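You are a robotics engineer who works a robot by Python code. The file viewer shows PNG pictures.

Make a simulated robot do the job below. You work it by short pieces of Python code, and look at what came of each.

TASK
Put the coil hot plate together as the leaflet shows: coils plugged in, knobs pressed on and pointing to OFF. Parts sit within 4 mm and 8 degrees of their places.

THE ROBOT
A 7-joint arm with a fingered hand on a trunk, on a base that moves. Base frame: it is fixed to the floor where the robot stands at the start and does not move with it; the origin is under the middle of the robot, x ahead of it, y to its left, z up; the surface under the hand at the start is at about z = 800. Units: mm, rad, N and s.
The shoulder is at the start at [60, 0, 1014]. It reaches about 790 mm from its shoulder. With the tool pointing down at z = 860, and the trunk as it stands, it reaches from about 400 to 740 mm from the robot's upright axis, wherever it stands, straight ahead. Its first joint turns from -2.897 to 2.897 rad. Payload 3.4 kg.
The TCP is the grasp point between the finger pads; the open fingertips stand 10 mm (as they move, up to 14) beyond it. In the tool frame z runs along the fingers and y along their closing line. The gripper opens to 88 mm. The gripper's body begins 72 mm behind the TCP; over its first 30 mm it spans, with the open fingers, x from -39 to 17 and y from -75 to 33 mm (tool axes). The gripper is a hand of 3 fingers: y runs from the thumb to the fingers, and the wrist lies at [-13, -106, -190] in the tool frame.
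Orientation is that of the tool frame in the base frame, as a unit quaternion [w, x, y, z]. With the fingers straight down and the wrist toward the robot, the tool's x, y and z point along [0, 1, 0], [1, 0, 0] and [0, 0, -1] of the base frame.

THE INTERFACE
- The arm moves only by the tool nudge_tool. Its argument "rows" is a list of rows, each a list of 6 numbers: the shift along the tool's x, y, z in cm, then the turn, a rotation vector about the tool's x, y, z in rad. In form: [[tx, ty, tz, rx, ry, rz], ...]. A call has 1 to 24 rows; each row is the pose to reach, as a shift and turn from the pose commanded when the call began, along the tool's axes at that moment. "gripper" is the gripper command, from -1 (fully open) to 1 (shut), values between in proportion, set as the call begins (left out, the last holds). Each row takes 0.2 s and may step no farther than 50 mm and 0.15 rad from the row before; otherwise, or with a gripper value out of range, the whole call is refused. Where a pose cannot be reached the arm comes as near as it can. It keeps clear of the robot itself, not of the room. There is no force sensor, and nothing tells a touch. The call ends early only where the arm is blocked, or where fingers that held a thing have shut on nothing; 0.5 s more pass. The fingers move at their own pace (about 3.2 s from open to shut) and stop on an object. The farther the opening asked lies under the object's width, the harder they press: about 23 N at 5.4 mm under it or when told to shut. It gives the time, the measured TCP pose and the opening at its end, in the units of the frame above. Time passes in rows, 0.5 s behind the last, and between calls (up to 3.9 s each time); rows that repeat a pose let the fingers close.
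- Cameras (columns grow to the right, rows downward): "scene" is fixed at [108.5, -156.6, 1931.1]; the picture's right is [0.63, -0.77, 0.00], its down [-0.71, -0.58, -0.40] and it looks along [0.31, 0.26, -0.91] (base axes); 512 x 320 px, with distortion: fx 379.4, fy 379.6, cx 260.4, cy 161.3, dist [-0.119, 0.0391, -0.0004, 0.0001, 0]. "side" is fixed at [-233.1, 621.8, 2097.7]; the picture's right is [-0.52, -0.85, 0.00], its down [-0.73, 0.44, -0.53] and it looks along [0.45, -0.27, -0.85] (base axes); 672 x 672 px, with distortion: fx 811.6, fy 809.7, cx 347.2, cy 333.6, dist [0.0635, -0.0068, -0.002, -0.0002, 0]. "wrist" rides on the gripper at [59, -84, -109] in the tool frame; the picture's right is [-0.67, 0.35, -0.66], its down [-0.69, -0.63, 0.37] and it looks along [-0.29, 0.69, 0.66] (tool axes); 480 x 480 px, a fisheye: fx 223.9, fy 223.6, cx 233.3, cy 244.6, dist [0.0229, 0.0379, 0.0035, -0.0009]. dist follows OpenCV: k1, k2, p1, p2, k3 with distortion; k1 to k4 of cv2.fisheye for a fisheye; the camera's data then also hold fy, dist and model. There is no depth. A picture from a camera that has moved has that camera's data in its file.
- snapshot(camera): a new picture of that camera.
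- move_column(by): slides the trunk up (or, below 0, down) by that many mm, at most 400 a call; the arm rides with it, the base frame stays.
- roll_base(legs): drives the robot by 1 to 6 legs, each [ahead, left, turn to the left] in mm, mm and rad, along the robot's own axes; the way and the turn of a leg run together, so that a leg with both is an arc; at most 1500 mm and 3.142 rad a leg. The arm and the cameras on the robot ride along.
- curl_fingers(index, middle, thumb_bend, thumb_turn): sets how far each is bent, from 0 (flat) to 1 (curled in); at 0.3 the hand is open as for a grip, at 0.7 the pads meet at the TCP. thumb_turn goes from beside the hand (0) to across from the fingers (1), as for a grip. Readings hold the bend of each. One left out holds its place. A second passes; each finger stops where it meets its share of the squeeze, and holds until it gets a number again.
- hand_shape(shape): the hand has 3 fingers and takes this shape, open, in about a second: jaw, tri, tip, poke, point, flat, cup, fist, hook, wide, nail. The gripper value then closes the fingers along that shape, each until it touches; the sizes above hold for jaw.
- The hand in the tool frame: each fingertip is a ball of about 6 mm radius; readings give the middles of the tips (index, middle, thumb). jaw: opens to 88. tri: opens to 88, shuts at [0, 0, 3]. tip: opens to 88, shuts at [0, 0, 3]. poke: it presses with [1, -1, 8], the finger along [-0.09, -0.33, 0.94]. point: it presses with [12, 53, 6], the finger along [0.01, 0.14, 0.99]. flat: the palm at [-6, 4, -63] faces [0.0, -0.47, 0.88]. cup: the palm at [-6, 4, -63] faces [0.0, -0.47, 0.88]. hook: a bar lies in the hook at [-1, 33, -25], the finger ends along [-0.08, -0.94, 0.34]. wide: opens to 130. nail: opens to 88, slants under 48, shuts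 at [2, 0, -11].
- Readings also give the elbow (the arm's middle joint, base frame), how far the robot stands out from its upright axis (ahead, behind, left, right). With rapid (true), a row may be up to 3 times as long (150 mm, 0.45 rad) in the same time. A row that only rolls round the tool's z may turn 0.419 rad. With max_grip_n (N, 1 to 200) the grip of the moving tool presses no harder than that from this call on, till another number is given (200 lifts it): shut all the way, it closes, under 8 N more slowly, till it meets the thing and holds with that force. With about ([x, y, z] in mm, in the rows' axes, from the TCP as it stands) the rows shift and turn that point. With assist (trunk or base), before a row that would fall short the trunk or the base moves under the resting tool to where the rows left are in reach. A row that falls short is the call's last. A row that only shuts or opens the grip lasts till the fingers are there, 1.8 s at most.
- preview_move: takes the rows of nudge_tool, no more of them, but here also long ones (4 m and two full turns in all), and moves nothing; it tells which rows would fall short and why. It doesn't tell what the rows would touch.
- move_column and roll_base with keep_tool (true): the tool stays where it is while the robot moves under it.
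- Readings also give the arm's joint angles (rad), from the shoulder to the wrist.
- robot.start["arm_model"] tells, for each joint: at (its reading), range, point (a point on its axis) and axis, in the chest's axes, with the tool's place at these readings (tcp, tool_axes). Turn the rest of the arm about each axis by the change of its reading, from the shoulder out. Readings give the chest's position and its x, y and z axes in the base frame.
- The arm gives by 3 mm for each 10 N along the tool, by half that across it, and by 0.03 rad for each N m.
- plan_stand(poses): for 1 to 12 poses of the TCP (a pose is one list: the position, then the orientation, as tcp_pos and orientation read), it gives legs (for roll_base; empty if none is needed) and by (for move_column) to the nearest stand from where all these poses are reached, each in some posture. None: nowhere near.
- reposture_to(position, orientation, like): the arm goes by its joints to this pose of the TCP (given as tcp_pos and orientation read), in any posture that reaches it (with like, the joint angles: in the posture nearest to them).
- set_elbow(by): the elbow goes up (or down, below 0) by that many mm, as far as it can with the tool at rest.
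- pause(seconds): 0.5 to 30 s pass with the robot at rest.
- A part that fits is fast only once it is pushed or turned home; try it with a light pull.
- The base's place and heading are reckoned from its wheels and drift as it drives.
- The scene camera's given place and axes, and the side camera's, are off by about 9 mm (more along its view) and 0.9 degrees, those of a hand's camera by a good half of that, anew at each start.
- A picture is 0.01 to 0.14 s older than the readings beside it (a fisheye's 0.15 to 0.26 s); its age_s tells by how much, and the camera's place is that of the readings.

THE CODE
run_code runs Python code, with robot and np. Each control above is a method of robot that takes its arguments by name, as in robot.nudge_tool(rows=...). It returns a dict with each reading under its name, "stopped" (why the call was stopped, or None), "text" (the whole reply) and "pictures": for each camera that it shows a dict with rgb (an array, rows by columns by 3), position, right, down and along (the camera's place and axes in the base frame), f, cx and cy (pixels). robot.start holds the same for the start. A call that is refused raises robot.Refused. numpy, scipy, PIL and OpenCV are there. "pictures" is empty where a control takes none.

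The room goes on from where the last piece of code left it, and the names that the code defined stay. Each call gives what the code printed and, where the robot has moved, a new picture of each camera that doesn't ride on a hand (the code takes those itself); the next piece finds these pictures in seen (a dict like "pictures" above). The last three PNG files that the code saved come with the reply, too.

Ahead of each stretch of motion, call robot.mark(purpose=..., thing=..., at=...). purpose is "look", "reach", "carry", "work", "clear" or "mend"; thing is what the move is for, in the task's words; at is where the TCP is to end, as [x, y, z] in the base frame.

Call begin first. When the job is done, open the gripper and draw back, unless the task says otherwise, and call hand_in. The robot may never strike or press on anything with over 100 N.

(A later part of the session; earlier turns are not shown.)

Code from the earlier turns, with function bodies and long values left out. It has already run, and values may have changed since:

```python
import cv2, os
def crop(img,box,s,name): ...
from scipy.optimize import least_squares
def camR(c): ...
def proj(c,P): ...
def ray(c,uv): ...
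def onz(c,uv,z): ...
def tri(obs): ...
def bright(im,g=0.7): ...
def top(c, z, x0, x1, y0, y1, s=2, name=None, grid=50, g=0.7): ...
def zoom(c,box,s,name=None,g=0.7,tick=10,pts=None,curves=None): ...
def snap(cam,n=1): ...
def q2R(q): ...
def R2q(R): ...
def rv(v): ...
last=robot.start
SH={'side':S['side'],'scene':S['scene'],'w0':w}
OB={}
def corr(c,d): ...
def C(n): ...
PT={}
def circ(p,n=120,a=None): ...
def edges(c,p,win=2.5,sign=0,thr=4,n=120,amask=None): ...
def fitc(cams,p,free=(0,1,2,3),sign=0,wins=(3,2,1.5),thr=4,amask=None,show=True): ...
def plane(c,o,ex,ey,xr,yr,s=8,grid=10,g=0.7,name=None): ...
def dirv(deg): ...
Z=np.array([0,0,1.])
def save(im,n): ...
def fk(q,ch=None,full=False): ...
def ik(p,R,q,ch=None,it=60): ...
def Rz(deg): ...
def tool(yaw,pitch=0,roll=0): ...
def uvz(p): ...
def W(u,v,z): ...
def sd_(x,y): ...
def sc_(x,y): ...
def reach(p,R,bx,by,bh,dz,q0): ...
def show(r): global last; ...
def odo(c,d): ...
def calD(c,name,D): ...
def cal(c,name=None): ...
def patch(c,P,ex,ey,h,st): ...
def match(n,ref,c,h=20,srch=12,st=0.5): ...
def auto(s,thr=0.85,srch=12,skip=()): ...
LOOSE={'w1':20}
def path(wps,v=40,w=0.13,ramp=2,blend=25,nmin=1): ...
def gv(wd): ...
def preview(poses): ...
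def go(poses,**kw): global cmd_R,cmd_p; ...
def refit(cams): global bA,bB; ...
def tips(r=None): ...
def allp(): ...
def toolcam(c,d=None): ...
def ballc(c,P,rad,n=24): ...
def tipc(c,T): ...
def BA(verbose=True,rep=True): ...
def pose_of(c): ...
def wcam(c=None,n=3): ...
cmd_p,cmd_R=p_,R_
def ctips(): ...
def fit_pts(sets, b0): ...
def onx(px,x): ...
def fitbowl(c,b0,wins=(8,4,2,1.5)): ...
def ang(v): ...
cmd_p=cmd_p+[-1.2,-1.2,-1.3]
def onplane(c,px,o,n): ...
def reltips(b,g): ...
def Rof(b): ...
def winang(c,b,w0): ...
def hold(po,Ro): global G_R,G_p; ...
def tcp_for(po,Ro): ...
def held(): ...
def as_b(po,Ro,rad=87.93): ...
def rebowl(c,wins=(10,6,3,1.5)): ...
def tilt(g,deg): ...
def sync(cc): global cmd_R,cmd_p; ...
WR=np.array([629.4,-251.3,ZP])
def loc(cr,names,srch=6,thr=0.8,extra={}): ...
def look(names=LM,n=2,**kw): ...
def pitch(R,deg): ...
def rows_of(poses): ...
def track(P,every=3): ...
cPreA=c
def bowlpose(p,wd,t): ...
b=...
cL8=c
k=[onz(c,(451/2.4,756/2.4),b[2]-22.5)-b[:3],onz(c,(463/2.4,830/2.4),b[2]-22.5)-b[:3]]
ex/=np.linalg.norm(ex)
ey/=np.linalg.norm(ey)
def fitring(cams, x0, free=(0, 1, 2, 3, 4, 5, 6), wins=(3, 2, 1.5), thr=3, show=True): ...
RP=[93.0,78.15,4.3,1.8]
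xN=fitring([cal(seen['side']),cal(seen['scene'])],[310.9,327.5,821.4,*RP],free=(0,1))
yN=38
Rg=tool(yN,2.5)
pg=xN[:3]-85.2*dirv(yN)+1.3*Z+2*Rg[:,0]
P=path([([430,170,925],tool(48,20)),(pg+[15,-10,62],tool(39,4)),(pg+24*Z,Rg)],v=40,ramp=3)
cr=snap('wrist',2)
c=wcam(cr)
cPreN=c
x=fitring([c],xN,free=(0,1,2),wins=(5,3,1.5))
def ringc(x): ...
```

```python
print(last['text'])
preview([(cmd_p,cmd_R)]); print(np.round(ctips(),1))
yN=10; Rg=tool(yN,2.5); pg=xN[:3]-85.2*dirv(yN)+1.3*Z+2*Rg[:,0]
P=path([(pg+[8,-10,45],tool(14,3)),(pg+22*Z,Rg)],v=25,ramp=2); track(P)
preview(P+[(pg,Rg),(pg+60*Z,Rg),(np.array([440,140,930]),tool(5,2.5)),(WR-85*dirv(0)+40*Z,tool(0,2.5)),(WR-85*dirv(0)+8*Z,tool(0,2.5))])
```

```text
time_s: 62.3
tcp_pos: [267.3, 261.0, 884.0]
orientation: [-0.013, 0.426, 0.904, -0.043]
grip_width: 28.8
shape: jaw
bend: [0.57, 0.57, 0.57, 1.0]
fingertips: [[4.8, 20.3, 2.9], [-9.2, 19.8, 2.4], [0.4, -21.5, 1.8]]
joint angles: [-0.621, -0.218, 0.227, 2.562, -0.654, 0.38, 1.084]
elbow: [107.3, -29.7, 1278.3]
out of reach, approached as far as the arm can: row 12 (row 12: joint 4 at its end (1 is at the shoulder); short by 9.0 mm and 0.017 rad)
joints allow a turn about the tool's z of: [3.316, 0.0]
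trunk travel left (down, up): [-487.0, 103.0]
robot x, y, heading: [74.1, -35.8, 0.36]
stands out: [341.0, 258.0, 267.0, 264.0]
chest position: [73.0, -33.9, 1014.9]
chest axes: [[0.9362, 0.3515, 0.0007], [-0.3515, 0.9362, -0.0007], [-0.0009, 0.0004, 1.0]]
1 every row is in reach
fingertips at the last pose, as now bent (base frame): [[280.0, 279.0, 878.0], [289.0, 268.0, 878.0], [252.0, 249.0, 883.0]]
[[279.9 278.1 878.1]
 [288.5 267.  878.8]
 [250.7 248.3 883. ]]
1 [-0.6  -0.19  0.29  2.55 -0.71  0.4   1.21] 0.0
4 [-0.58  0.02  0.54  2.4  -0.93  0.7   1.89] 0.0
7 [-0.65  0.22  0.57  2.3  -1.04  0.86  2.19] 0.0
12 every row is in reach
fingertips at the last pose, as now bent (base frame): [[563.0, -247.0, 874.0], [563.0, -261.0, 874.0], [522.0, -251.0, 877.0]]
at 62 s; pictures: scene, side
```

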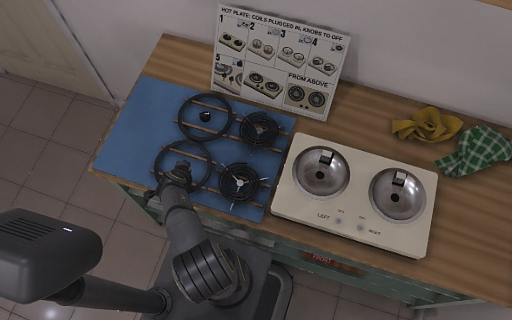

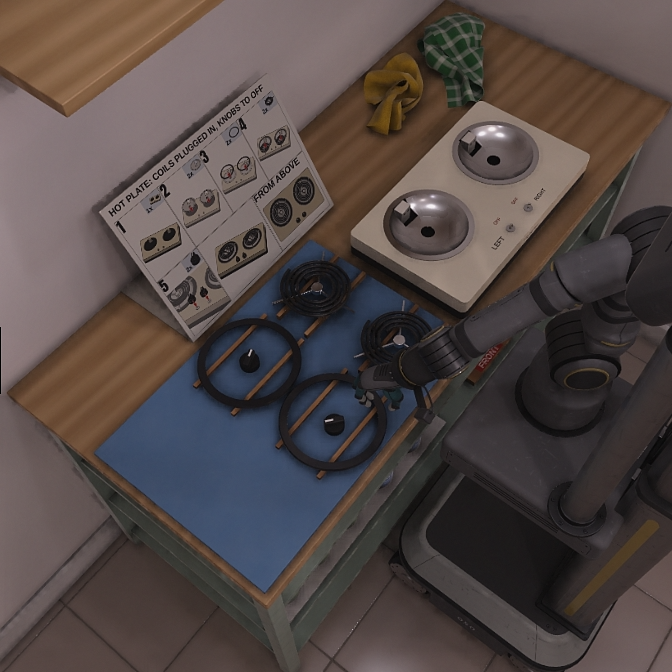

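```python
SH['w10']=cPreN['raw']
_go=go
def go(poses,**kw):
    t=robot.preview_move(rows=rows_of(poses))['text']
    assert 'every row is in reach' in t,t
    r=_go(poses,**kw)
    assert 'out of reach' not in r['text'],r['text']
    return r
def peek(n=2):
    cr=snap('wrist',n); c=cal(cr); p_,R_=pose_of(c); c=dict(c); c['position']=c['position']+0.5*(np.array(last['tcp_pos'])-p_); sync(c); return wcam(cr)
robot.mark(purpose='reach',thing='trim ring',at=pg.round().tolist())
r=go(path([(pg+[8,-10,45],tool(14,3)),(pg+18*Z,Rg)],v=25,ramp=3))
c=peek(); x=fitring([c],xN,free=(0,1,2,7,8),wins=(5,3,1.5));x=fitring([c],[*x[:7],0,0],free=(0,1,2)); print(reltips(x,yN+180))
assert np.linalg.norm(x[:3]-xN[:3])<4.5
pg=x[:3]-85.2*dirv(yN)+1.3*Z+2*Rg[:,0]
r=go(path([(pg,Rg)],v=10,ramp=2))
c=peek(); x2=fitring([c],x,free=(0,1,2,7,8),wins=(5,3,1.5));x=fitring([c],[*x2[:7],0,0],free=(0,1,2)); print(reltips(x,yN+180))
save(zoom(c,(100,140,400,440),4,tick=0,curves=ringc(x),pts=ctips()),'a.png')
```

```text
{'stopped': None, 'time_s': 65.4, 'tcp_pos': [227.3, 315.8, 840.0], 'orientation': [-0.015, 0.644, 0.764, -0.017], 'grip_width': 28.8, 'bend': [0.57, 0.57, 0.57, 1.0], 'fingertips': [[4.8, 20.3, 2.9], [-9.2, 19.8, 2.4], [0.4, -21.5, 1.8]], 'joint angles': [-0.681, 0.23, 0.529, 2.293, -1.047, 0.843, 2.187], 'robot x, y, heading': [74.1, -35.8, 0.36], 'chest position': [73.0, -33.6, 1014.9]}
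rows 9 meas-cmd [ 0.62  0.65 -0.7 ] [ 0.04  0.11 -0.26]
sync [1.41 0.92 0.28] [ 0.07  0.14 -0.19]
[308.67 328.16 821.19  93.    78.15   4.3    1.8 ] [-0.21 -0.26] 90 med 0.20
[309.33 328.27 820.43  93.    78.15   4.3    1.8 ] [0. 0.] 88 med 0.22
[array([62. , -6.8, 16.7]), array([62.5,  7.2, 17.2]), array([103.7,  -2.6,  19.7])]
{'stopped': None, 'time_s': 66.6, 'tcp_pos': [224.5, 317.1, 822.6], 'orientation': [-0.015, 0.644, 0.764, -0.017], 'grip_width': 28.8, 'bend': [0.57, 0.57, 0.57, 1.0], 'fingertips': [[4.8, 20.3, 2.9], [-9.2, 19.8, 2.4], [0.4, -21.5, 1.8]], 'joint angles': [-0.71, 0.295, 0.511, 2.297, -1.122, 0.836, 2.279], 'robot x, y, heading': [74.1, -35.8, 0.36], 'chest position': [73.0, -33.5, 1014.9]}
rows 5 meas-cmd [-0.58  1.66  0.87] [ 0.04  0.11 -0.26]
sync [0.09 0.26 1.21] [ 0.02  0.08 -0.15]
[308.5  328.87 820.59  93.    78.15   4.3    1.8 ] [-0.17 -0.45] 78 med 0.19
[309.02 329.02 820.    93.    78.15   4.3    1.8 ] [0. 0.] 77 med 0.23
[array([64.7, -6.2, -0.9]), array([65.2,  7.8, -0.3]), array([106.5,  -1.9,   2.1])]
at 67 s; pictures: scene, side, a.png
```

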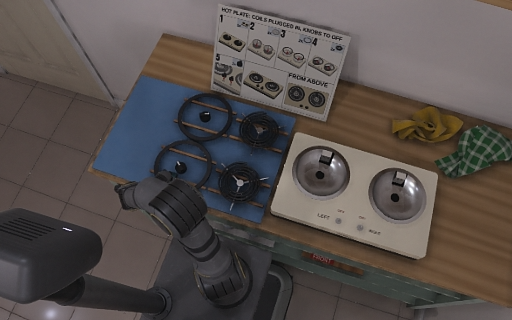

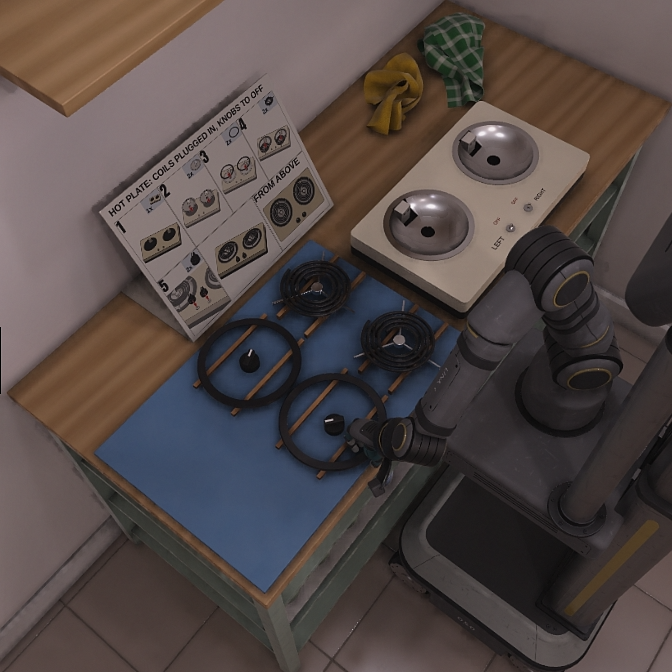

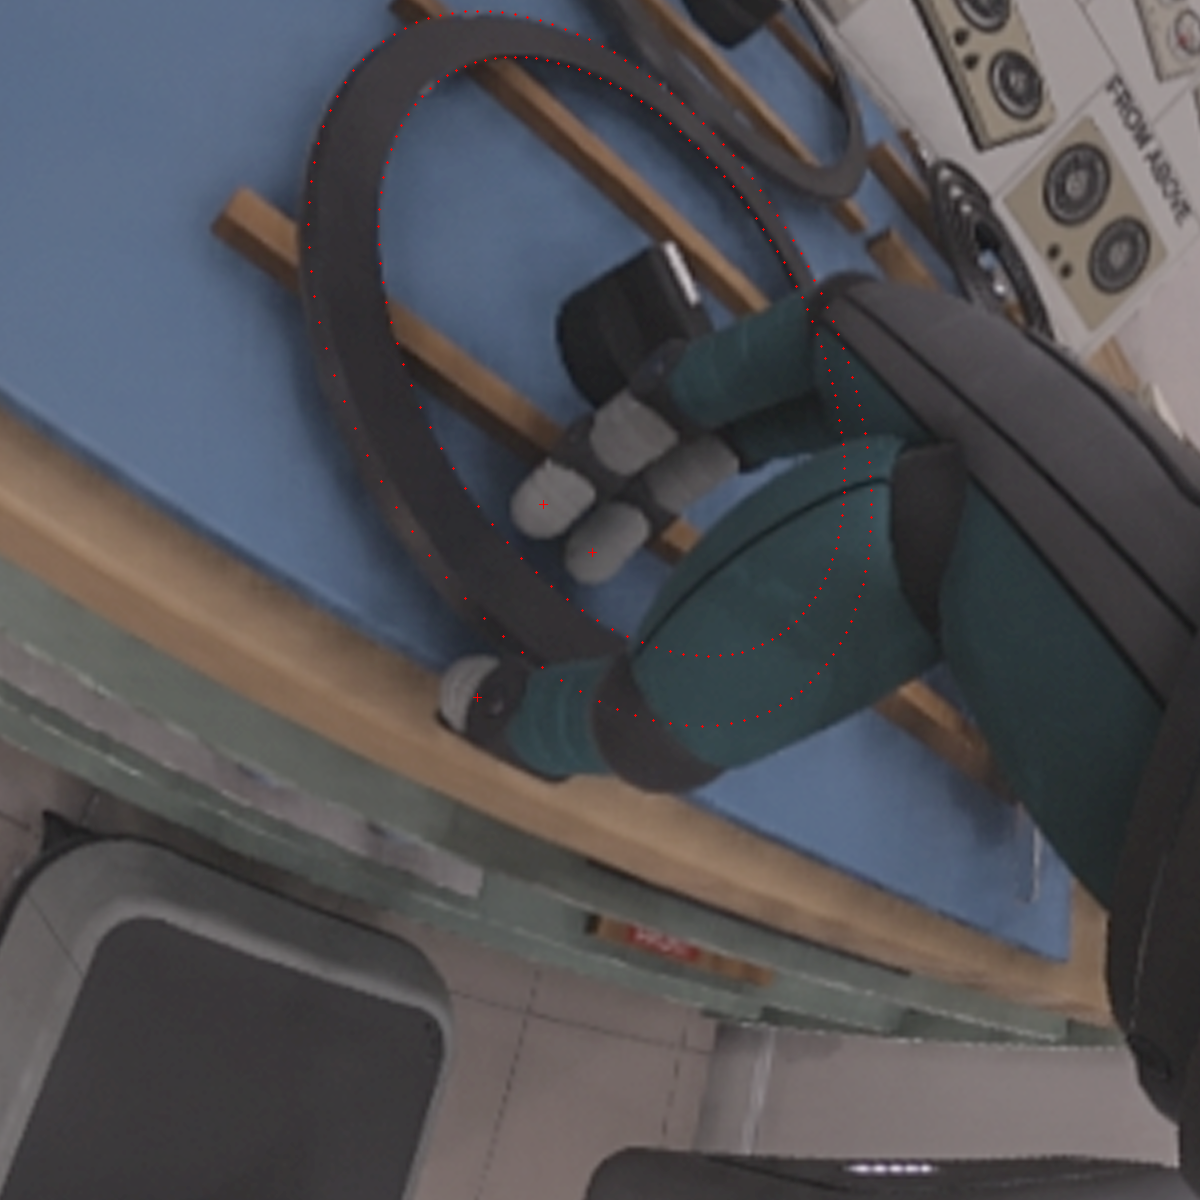

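```python
x[2]+=0.5
r=go([(cmd_p-0.7*Z,cmd_R)]*3,gripper=1,max_grip_n=9)
c0=peek(1); x=fitring([c0],x,free=(0,1,2,7,8),wins=(8,5,3,1.5)); print(reltips(x,yN+180))
def Rring(x): return rv([x[8],-x[7],0])
hold(x[:3],Rring(x))
def rering(c,wins=(10,6,3,1.5),extra=[]):
    b0,_=as_b(*held()); x=fitring([c]+extra,[*b0[:3],*RP,b0[4],b0[5]],free=(0,1,2,7,8),wins=wins); hold(x[:3],Rring(x)); return x
c=c0
if r['grip_width']>9:
    robot.mark(purpose='carry',thing='trim ring',at=(WR-85*dirv(0)+10*Z).round().tolist())
    r=go(path([(cmd_p+28*Z,cmd_R)],v=10))
    c=peek(1); x=rering(c,wins=(15,10,6,3,1.5))
save(np.hstack([zoom(c0,(130,120,350,380),3.5,tick=0),zoom(c,(130,120,350,380),3.5,tick=0,curves=ringc(x),pts=ctips())]),'a.png')
```

```text
{'stopped': None, 'time_s': 68.3, 'tcp_pos': [224.0, 315.7, 820.5], 'orientation': [-0.015, 0.644, 0.764, -0.017], 'grip_width': 7.4, 'bend': [0.72, 0.71, 0.65, 1.0], 'fingertips': [[4.4, 3.1, 1.9], [-9.9, 4.9, 1.2], [2.0, -6.2, 0.2]], 'joint angles': [-0.714, 0.304, 0.511, 2.295, -1.127, 0.836, 2.286], 'robot x, y, heading': [74.1, -35.8, 0.36], 'chest position': [73.0, -33.6, 1015.0]}
rows 3 meas-cmd [-1.16  0.   -1.74] [ 0.02  0.03 -0.11]
sync [-0.54  0.4  -1.2 ] [-0.07  0.17 -0.04]
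[299.43 330.44 824.63  93.    78.15   4.3    1.8 ] [-2.25 -0.69] 72 med 0.42
[array([73.1, -3.3, -5.6]), array([71.4, 11.1, -5. ]), array([82.3, -0.9, -3.5])]
at 68 s; pictures: scene, side, a.png
```

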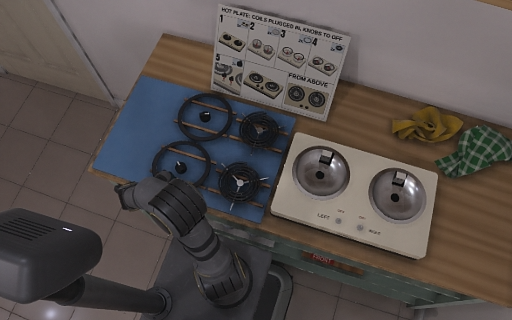

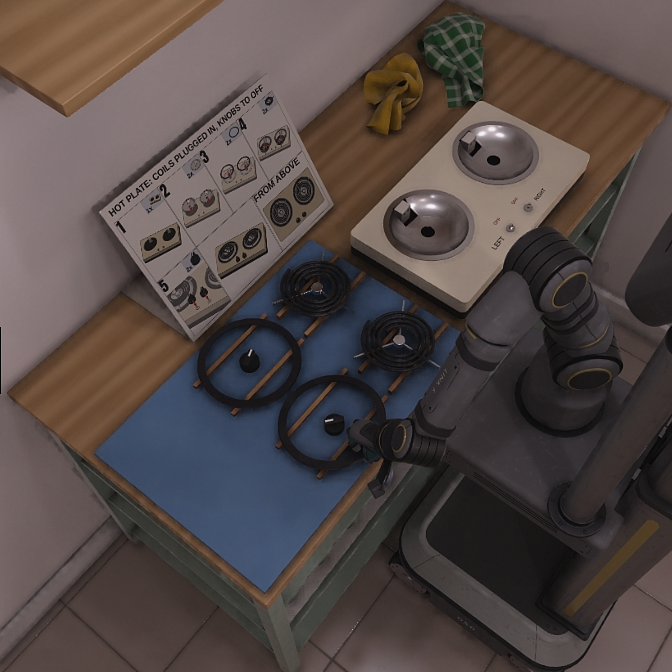

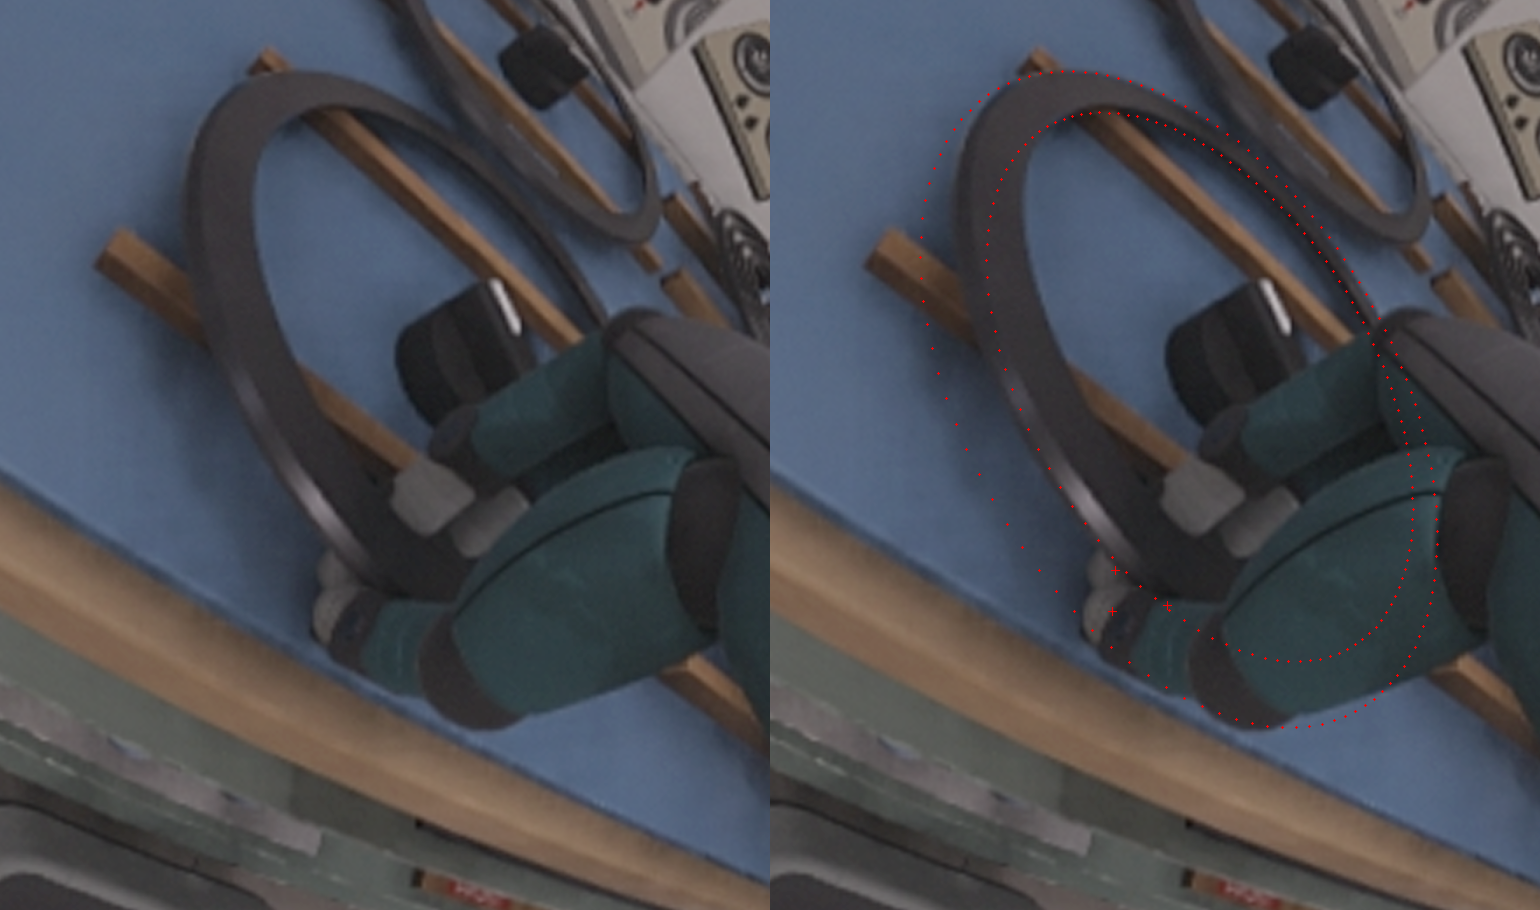

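```python
sd=cal(snap('side',2));sc=cal(snap('scene',2)); c=wcam(n=2)
px=lambda L:[(130+x/3.5,120+y/3.5) for x,y in L]
b=fit_pts([(c,px([(300,71),(420,105),(540,215),(200,160)]),93,0),(c,px([(252,200),(275,320),(350,465)]),78.15,0)],[305,329,826,-0.1,0]);print(b)
x=fitring([c,sd,sc],[*b[:3],*RP,b[4],b[5]],free=(0,1,2,7,8),wins=(5,3,1.5))
x=fitring([c],x,free=(0,1,2,7,8),wins=(3,2,1.5)); hold(x[:3],Rring(x))
for rad,dz in[(93,0),(93,-4.3),(78.15,0),(78.15,-1.8)]:
    print(rad,dz,cmd_R.T@(x[:3]+Rring(x)@(rad*dirv(yN+180)+dz*Z)-cmd_p))
save(np.hstack([zoom(c,(170,220,300,350),6,tick=0,g=0.5),zoom(c,(170,220,300,350),6,tick=0,g=0.5,curves=ringc(x),pts=ctips())]),'a.png')
save(zoom(sd,(270,360,420,500),7,tick=0,g=0.5,curves=ringc(x)),'b.png')
```

```text
res [-0.63  0.39 -0.13  0.43  0.45 -0.77  0.22]
[320.23 333.4  817.36  87.93  -0.07  -0.02]
[309.76 331.3  826.44  93.    78.15   4.3    1.8 ] [-6.6  -2.76] 437 med 0.22
[305.9  330.53 829.21  93.    78.15   4.3    1.8 ] [-7.3  -2.89] 95 med 0.21
93 0 [  0.24 -10.6  -20.13]
93 -4.3 [  0.12 -10.97 -15.85]
78.15 0 [  0.26   4.19 -18.85]
78.15 -1.8 [  0.21   4.04 -17.06]
at 68 s; pictures: a.png, b.png
```

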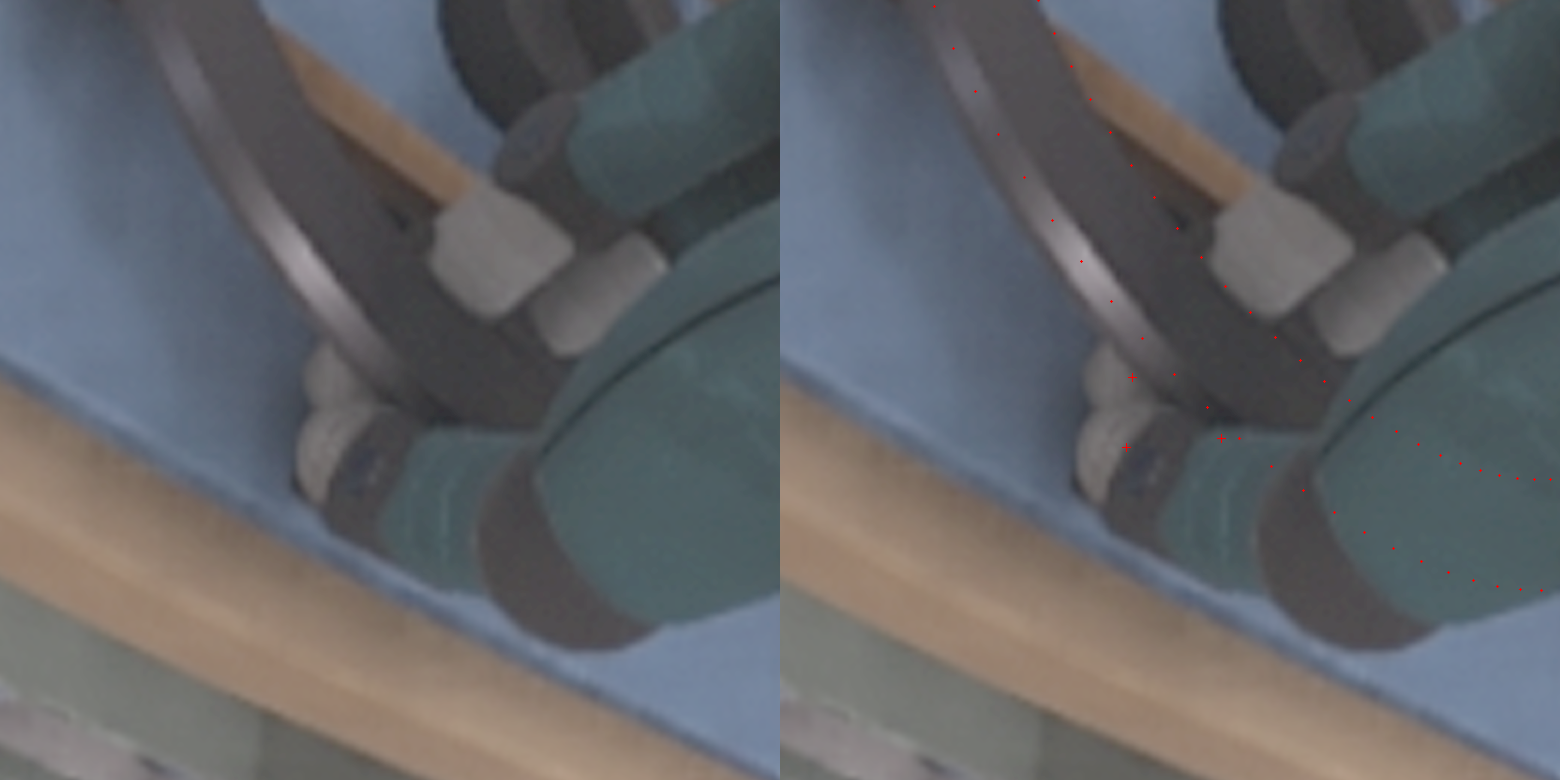

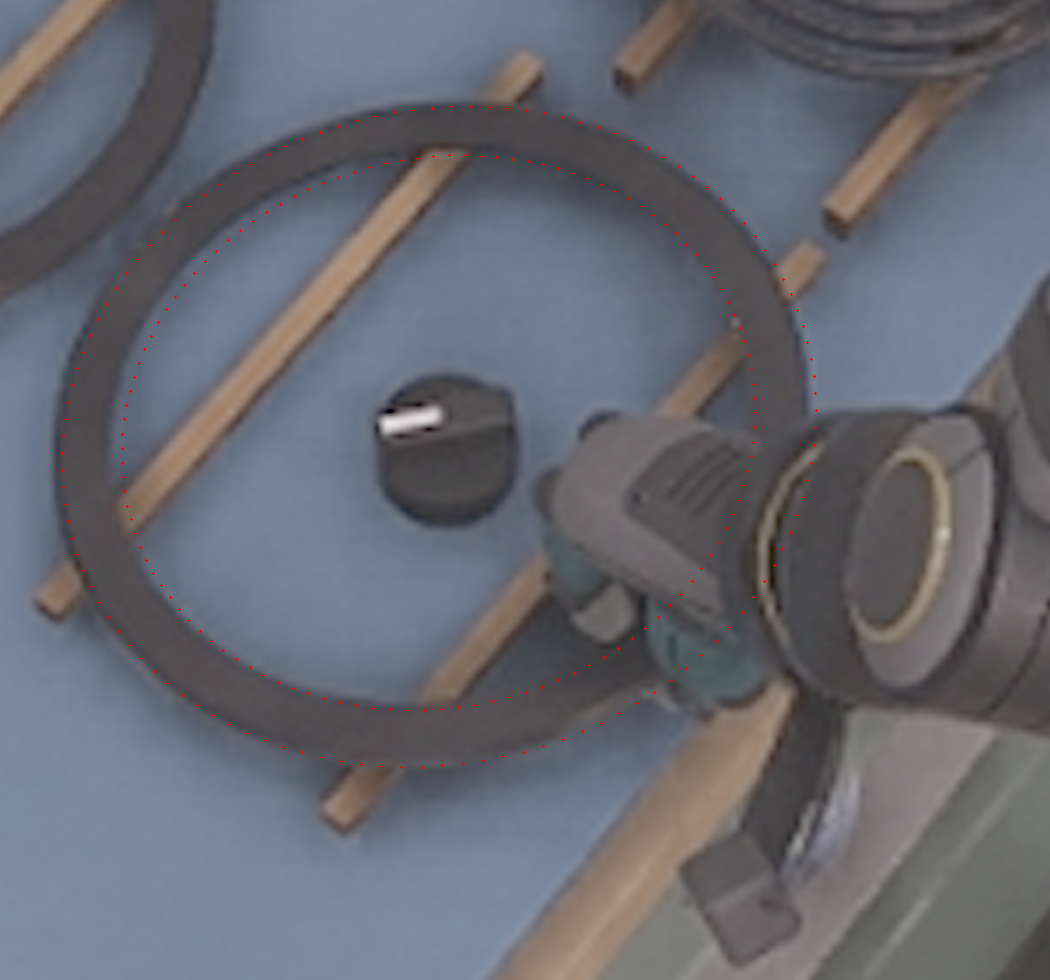

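```python
robot.mark(purpose='carry',thing='trim ring',at=(WR-85*dirv(0)+10*Z).round().tolist())
r=go(path([(cmd_p+26*Z,cmd_R)],v=9))
c=peek(1); sd=cal(snap('side',1));sc=cal(snap('scene',1))
x=rering(c,wins=(12,8,5,3,1.5),extra=[sd,sc]); fitring([c],x,free=(0,1,2,7,8));fitring([sd,sc],x,free=(0,1,2,7,8))
save(zoom(c,(130,120,350,380),4,tick=0,curves=ringc(x),pts=ctips()),'a.png')
save(zoom(sd,(270,360,420,500),7,tick=0,g=0.5,curves=ringc(x)),'b.png')
```

```text
{'stopped': None, 'time_s': 69.9, 'tcp_pos': [224.8, 315.3, 847.6], 'orientation': [-0.015, 0.644, 0.764, -0.017], 'grip_width': 6.3, 'bend': [0.72, 0.71, 0.66, 1.0], 'fingertips': [[4.4, 3.1, 1.9], [-9.0, 4.2, 0.7], [0.7, -4.5, -0.3]], 'joint angles': [-0.684, 0.211, 0.538, 2.29, -1.018, 0.855, 2.164], 'robot x, y, heading': [74.1, -35.8, 0.36], 'chest position': [73.0, -33.6, 1014.9]}
rows 6 meas-cmd [ 0.17 -0.79  0.56] [ 0.1  -0.15 -0.07]
sync [ 0.49 -0.32  0.35] [-0.04 -0.11  0.09]
[309.17 336.37 857.74  93.    78.15   4.3    1.8 ] [ -7.12 -11.8 ] 275 med 0.48
[309.42 336.36 857.48  93.    78.15   4.3    1.8 ] [ -6.93 -12.03] 67 med 0.49
[306.64 334.17 841.39  93.    78.15   4.3    1.8 ] [-16.97  -3.29] 399 med 0.18
at 70 s; pictures: scene, side, a.png, b.png
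```

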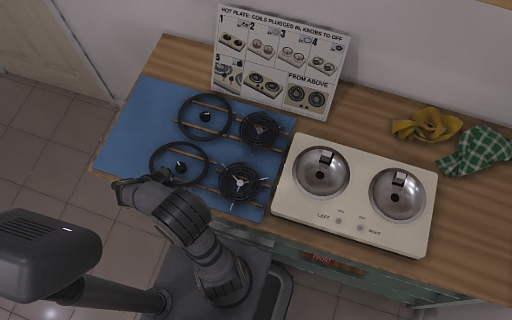

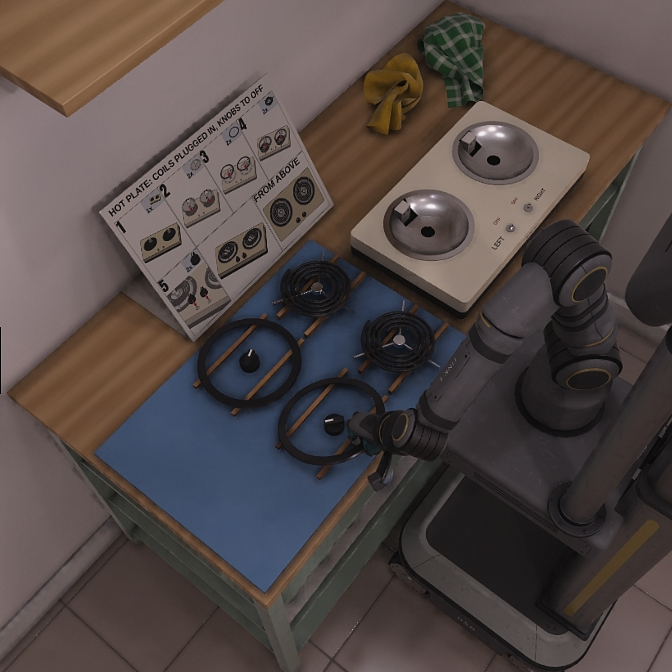

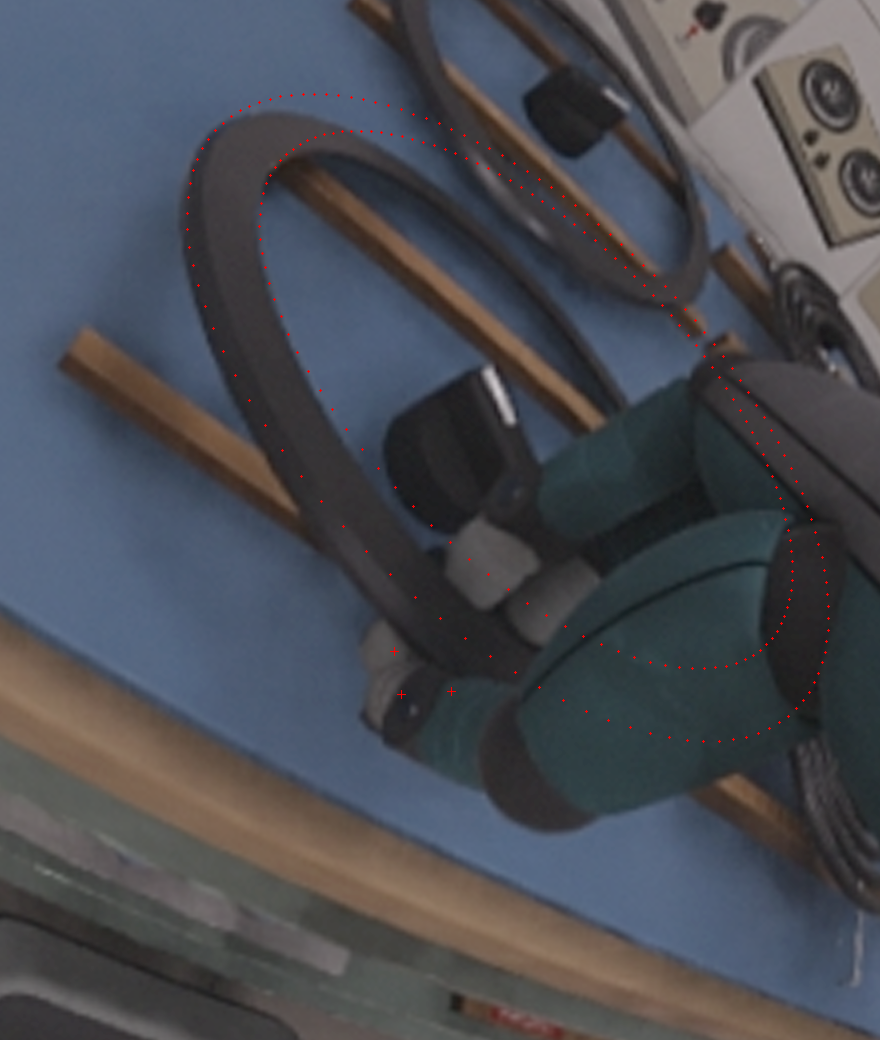

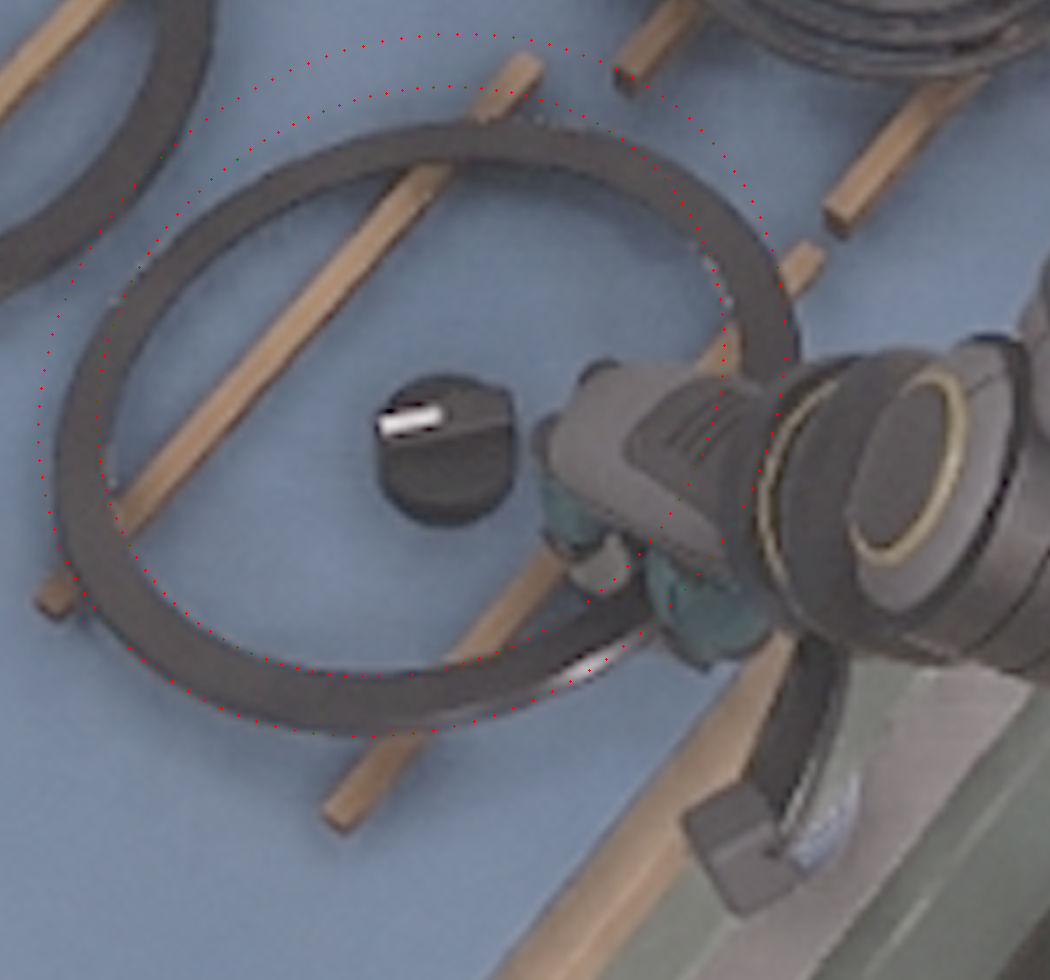

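```python
Rg=tool(yN+1.5,-2); p=np.array([cmd_p[0]-0.5,cmd_p[1],823.4])
robot.mark(purpose='mend',thing='trim ring',at=p.round().tolist())
P=path([(p,Rg)],v=12)
r=go(P)
r=go([(p,Rg)],gripper=gv(25))
c=peek(2); sd=cal(snap('side',2));sc=cal(snap('scene',2))
xs=fitring([sd,sc],[308,333,821.4,*RP],free=(0,1,2,7,8),wins=(6,4,2,1.5))
x2=fitring([c],xs,free=(0,1,2,7,8),wins=(5,3,1.5));x=fitring([c],[*x2[:7],0,0],free=(0,1,2)); print(reltips(x,yN+181.5)); print(reltips(xs,yN+181.5),cmd_p)
save(zoom(c,(130,120,350,380),4,tick=0,curves=ringc(xs),pts=ctips(),g=0.5),'a.png')
```

```text
{'stopped': None, 'time_s': 71.4, 'tcp_pos': [223.5, 316.4, 821.9], 'orientation': [0.011, 0.634, 0.773, 0.014], 'grip_width': 1.9, 'bend': [0.71, 0.72, 0.67, 1.0], 'fingertips': [[5.3, 3.0, 3.7], [-9.2, 2.1, 0.9], [0.7, -5.5, 1.0]], 'joint angles': [-0.764, 0.311, 0.51, 2.318, -1.218, 0.89, 2.381], 'robot x, y, heading': [74.1, -35.8, 0.36], 'chest position': [73.0, -33.6, 1014.9]}
rows 5 meas-cmd [-1.12  0.63 -1.5 ] [ 0.05 -0.03 -0.22]
{'stopped': None, 'time_s': 73.0, 'tcp_pos': [223.5, 316.5, 822.1], 'orientation': [0.01, 0.633, 0.774, 0.013], 'grip_width': 24.6, 'bend': [0.59, 0.59, 0.58, 1.0], 'fingertips': [[5.1, 18.1, 4.5], [-9.3, 18.1, 3.2], [0.3, -18.5, 1.7]], 'joint angles': [-0.763, 0.311, 0.51, 2.318, -1.216, 0.89, 2.381], 'robot x, y, heading': [74.1, -35.8, 0.36], 'chest position': [73.0, -33.6, 1014.9]}
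rows 1 meas-cmd [-1.12  0.73 -1.3 ] [ 0.03  0.13 -0.05]
sync [-0.96  0.92 -1.36] [-0.01  0.14  0.04]
[305.86 341.11 821.24  93.    78.15   4.3    1.8 ] [-0.09  0.13] 345 med 0.22
[304.2  341.26 820.13  93.    78.15   4.3    1.8 ] [-0.03 -0.28] 93 med 0.16
[304.39 341.22 819.88  93.    78.15   4.3    1.8 ] [0. 0.] 92 med 0.17
[array([65.8,  2.8, -1.7]), array([65.8, 17.2, -0.5]), array([102.4,   7.7,  -0.1])]
[array([67.2,  2.4, -3.1]), array([67.2, 16.8, -1.8]), array([103.9,   7.2,  -1.5])] [223.66 316.69 822.04]
at 73 s; pictures: scene, side, a.png
```

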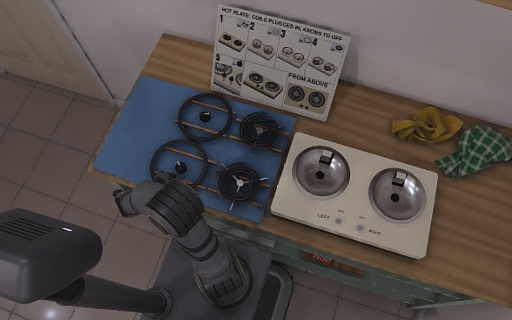

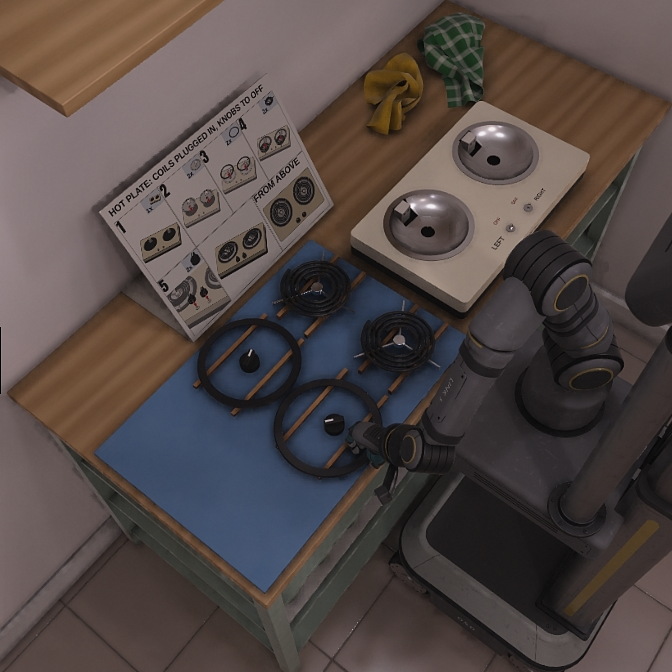

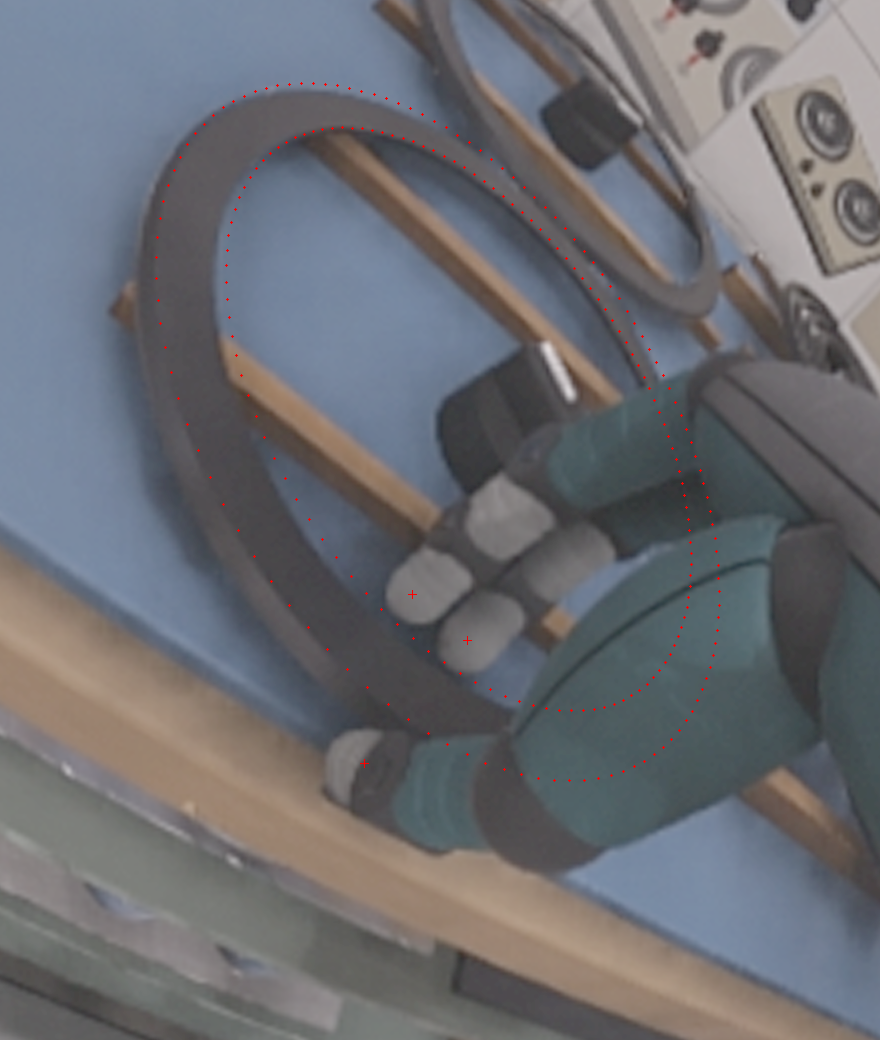

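```python
yN=17; Rg=tool(yN,-3.5); pg=x[:3]-85.2*dirv(yN)+2.1*Z+2*Rg[:,0]
r=go(path([(pg,Rg)],v=10,w=0.08,ramp=1))
c=peek(2); x=fitring([c],x,free=(0,1,2)); T=reltips(x,yN+180); print(T)
assert abs((T[0][2]+T[1][2])/2+0.6)<0.9
r=go([(cmd_p,cmd_R)],gripper=1,max_grip_n=5)
c0=peek(1); x=fitring([c0],x,free=(0,1,2,7,8),wins=(8,5,3,1.5)); print(reltips(x,yN+180)); hold(x[:3],Rring(x))
save(np.hstack([zoom(c,(130,120,350,380),3.5,tick=0),zoom(c0,(130,120,350,380),3.5,tick=0,curves=ringc(x),pts=ctips())]),'a.png')
```

```text
{'stopped': None, 'time_s': 74.1, 'tcp_pos': [221.6, 319.2, 824.3], 'orientation': [0.019, 0.594, 0.804, 0.029], 'grip_width': 24.6, 'bend': [0.59, 0.58, 0.58, 1.0], 'fingertips': [[5.1, 18.1, 4.5], [-9.3, 18.6, 3.6], [0.3, -18.5, 1.7]], 'joint angles': [-0.778, 0.293, 0.504, 2.361, -1.321, 0.859, 2.405], 'robot x, y, heading': [74.1, -35.8, 0.36], 'chest position': [73.0, -33.6, 1014.9]}
rows 3 meas-cmd [-0.73  0.97  2.32] [ 0.35 -0.38  0.09]
sync [-0.56  0.87  2.09] [ 0.31 -0.3   0.23]
[310.37 342.63 814.02  93.    78.15   4.3    1.8 ] [0. 0.] 72 med 0.57
[array([73.3, -8.6,  6.8]), array([72.8,  5.8,  7.7]), array([110. ,  -3.6,   7.1])]
Traceback (most recent call last):
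  File "code55", line 5, in <module>
    assert abs((T[0][2]+T[1][2])/2+0.6)<0.9
           ^^^^^^^^^^^^^^^^^^^^^^^^^^^^^^^^
AssertionError
at 74 s; pictures: scene, side
```

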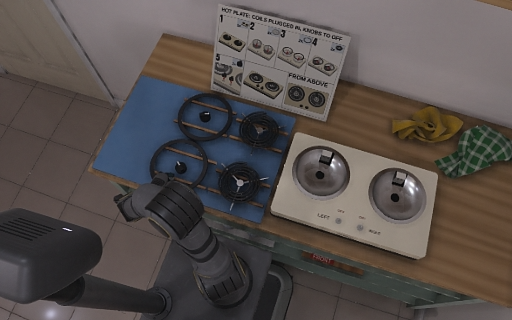

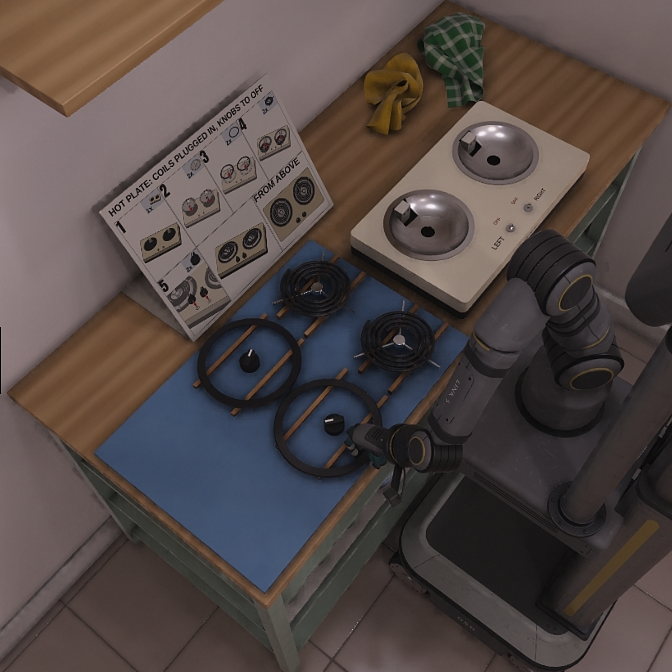

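```python
def chroma(c):
    I=cv2.GaussianBlur(c['rgb'].astype(np.float32),(0,0),0.6); k=np.abs(I[...,2]-I[...,0])/(I[...,2]+I[...,0]+10)
    c2=dict(c); c2['rgb']=np.repeat(np.clip(k*600+5,5,150)[...,None],3,2).astype(np.uint8); return c2
x0=[304.4,341.2,820.0,*RP]
xa=fitring([chroma(c)],x0,free=(0,1,2),wins=(8,5,3,2)); xb=fitring([c],xa,free=(0,1,2),wins=(2,1.5));fitring([c],xb,free=(0,1,2,7,8),wins=(2,1.5))
print(reltips(xb,yN+180))
save(np.hstack([zoom(chroma(c),(130,120,350,380),3.5,tick=0,curves=ringc(xa)),zoom(c,(130,120,350,380),3.5,tick=0,curves=ringc(xb),pts=ctips())]),'a.png')
```

```text
[299.78 342.86 825.34  93.    78.15   4.3    1.8 ] [0. 0.] 160 med 0.43
[302.48 342.93 822.74  93.    78.15   4.3    1.8 ] [0. 0.] 73 med 0.13
[302.63 342.95 822.7   93.    78.15   4.3    1.8 ] [ 0.08 -0.1 ] 73 med 0.17
[array([65.8, -6. , -1.9]), array([65.3,  8.4, -1. ]), array([102.5,  -1. ,  -1.6])]
at 74 s; pictures: a.png
```

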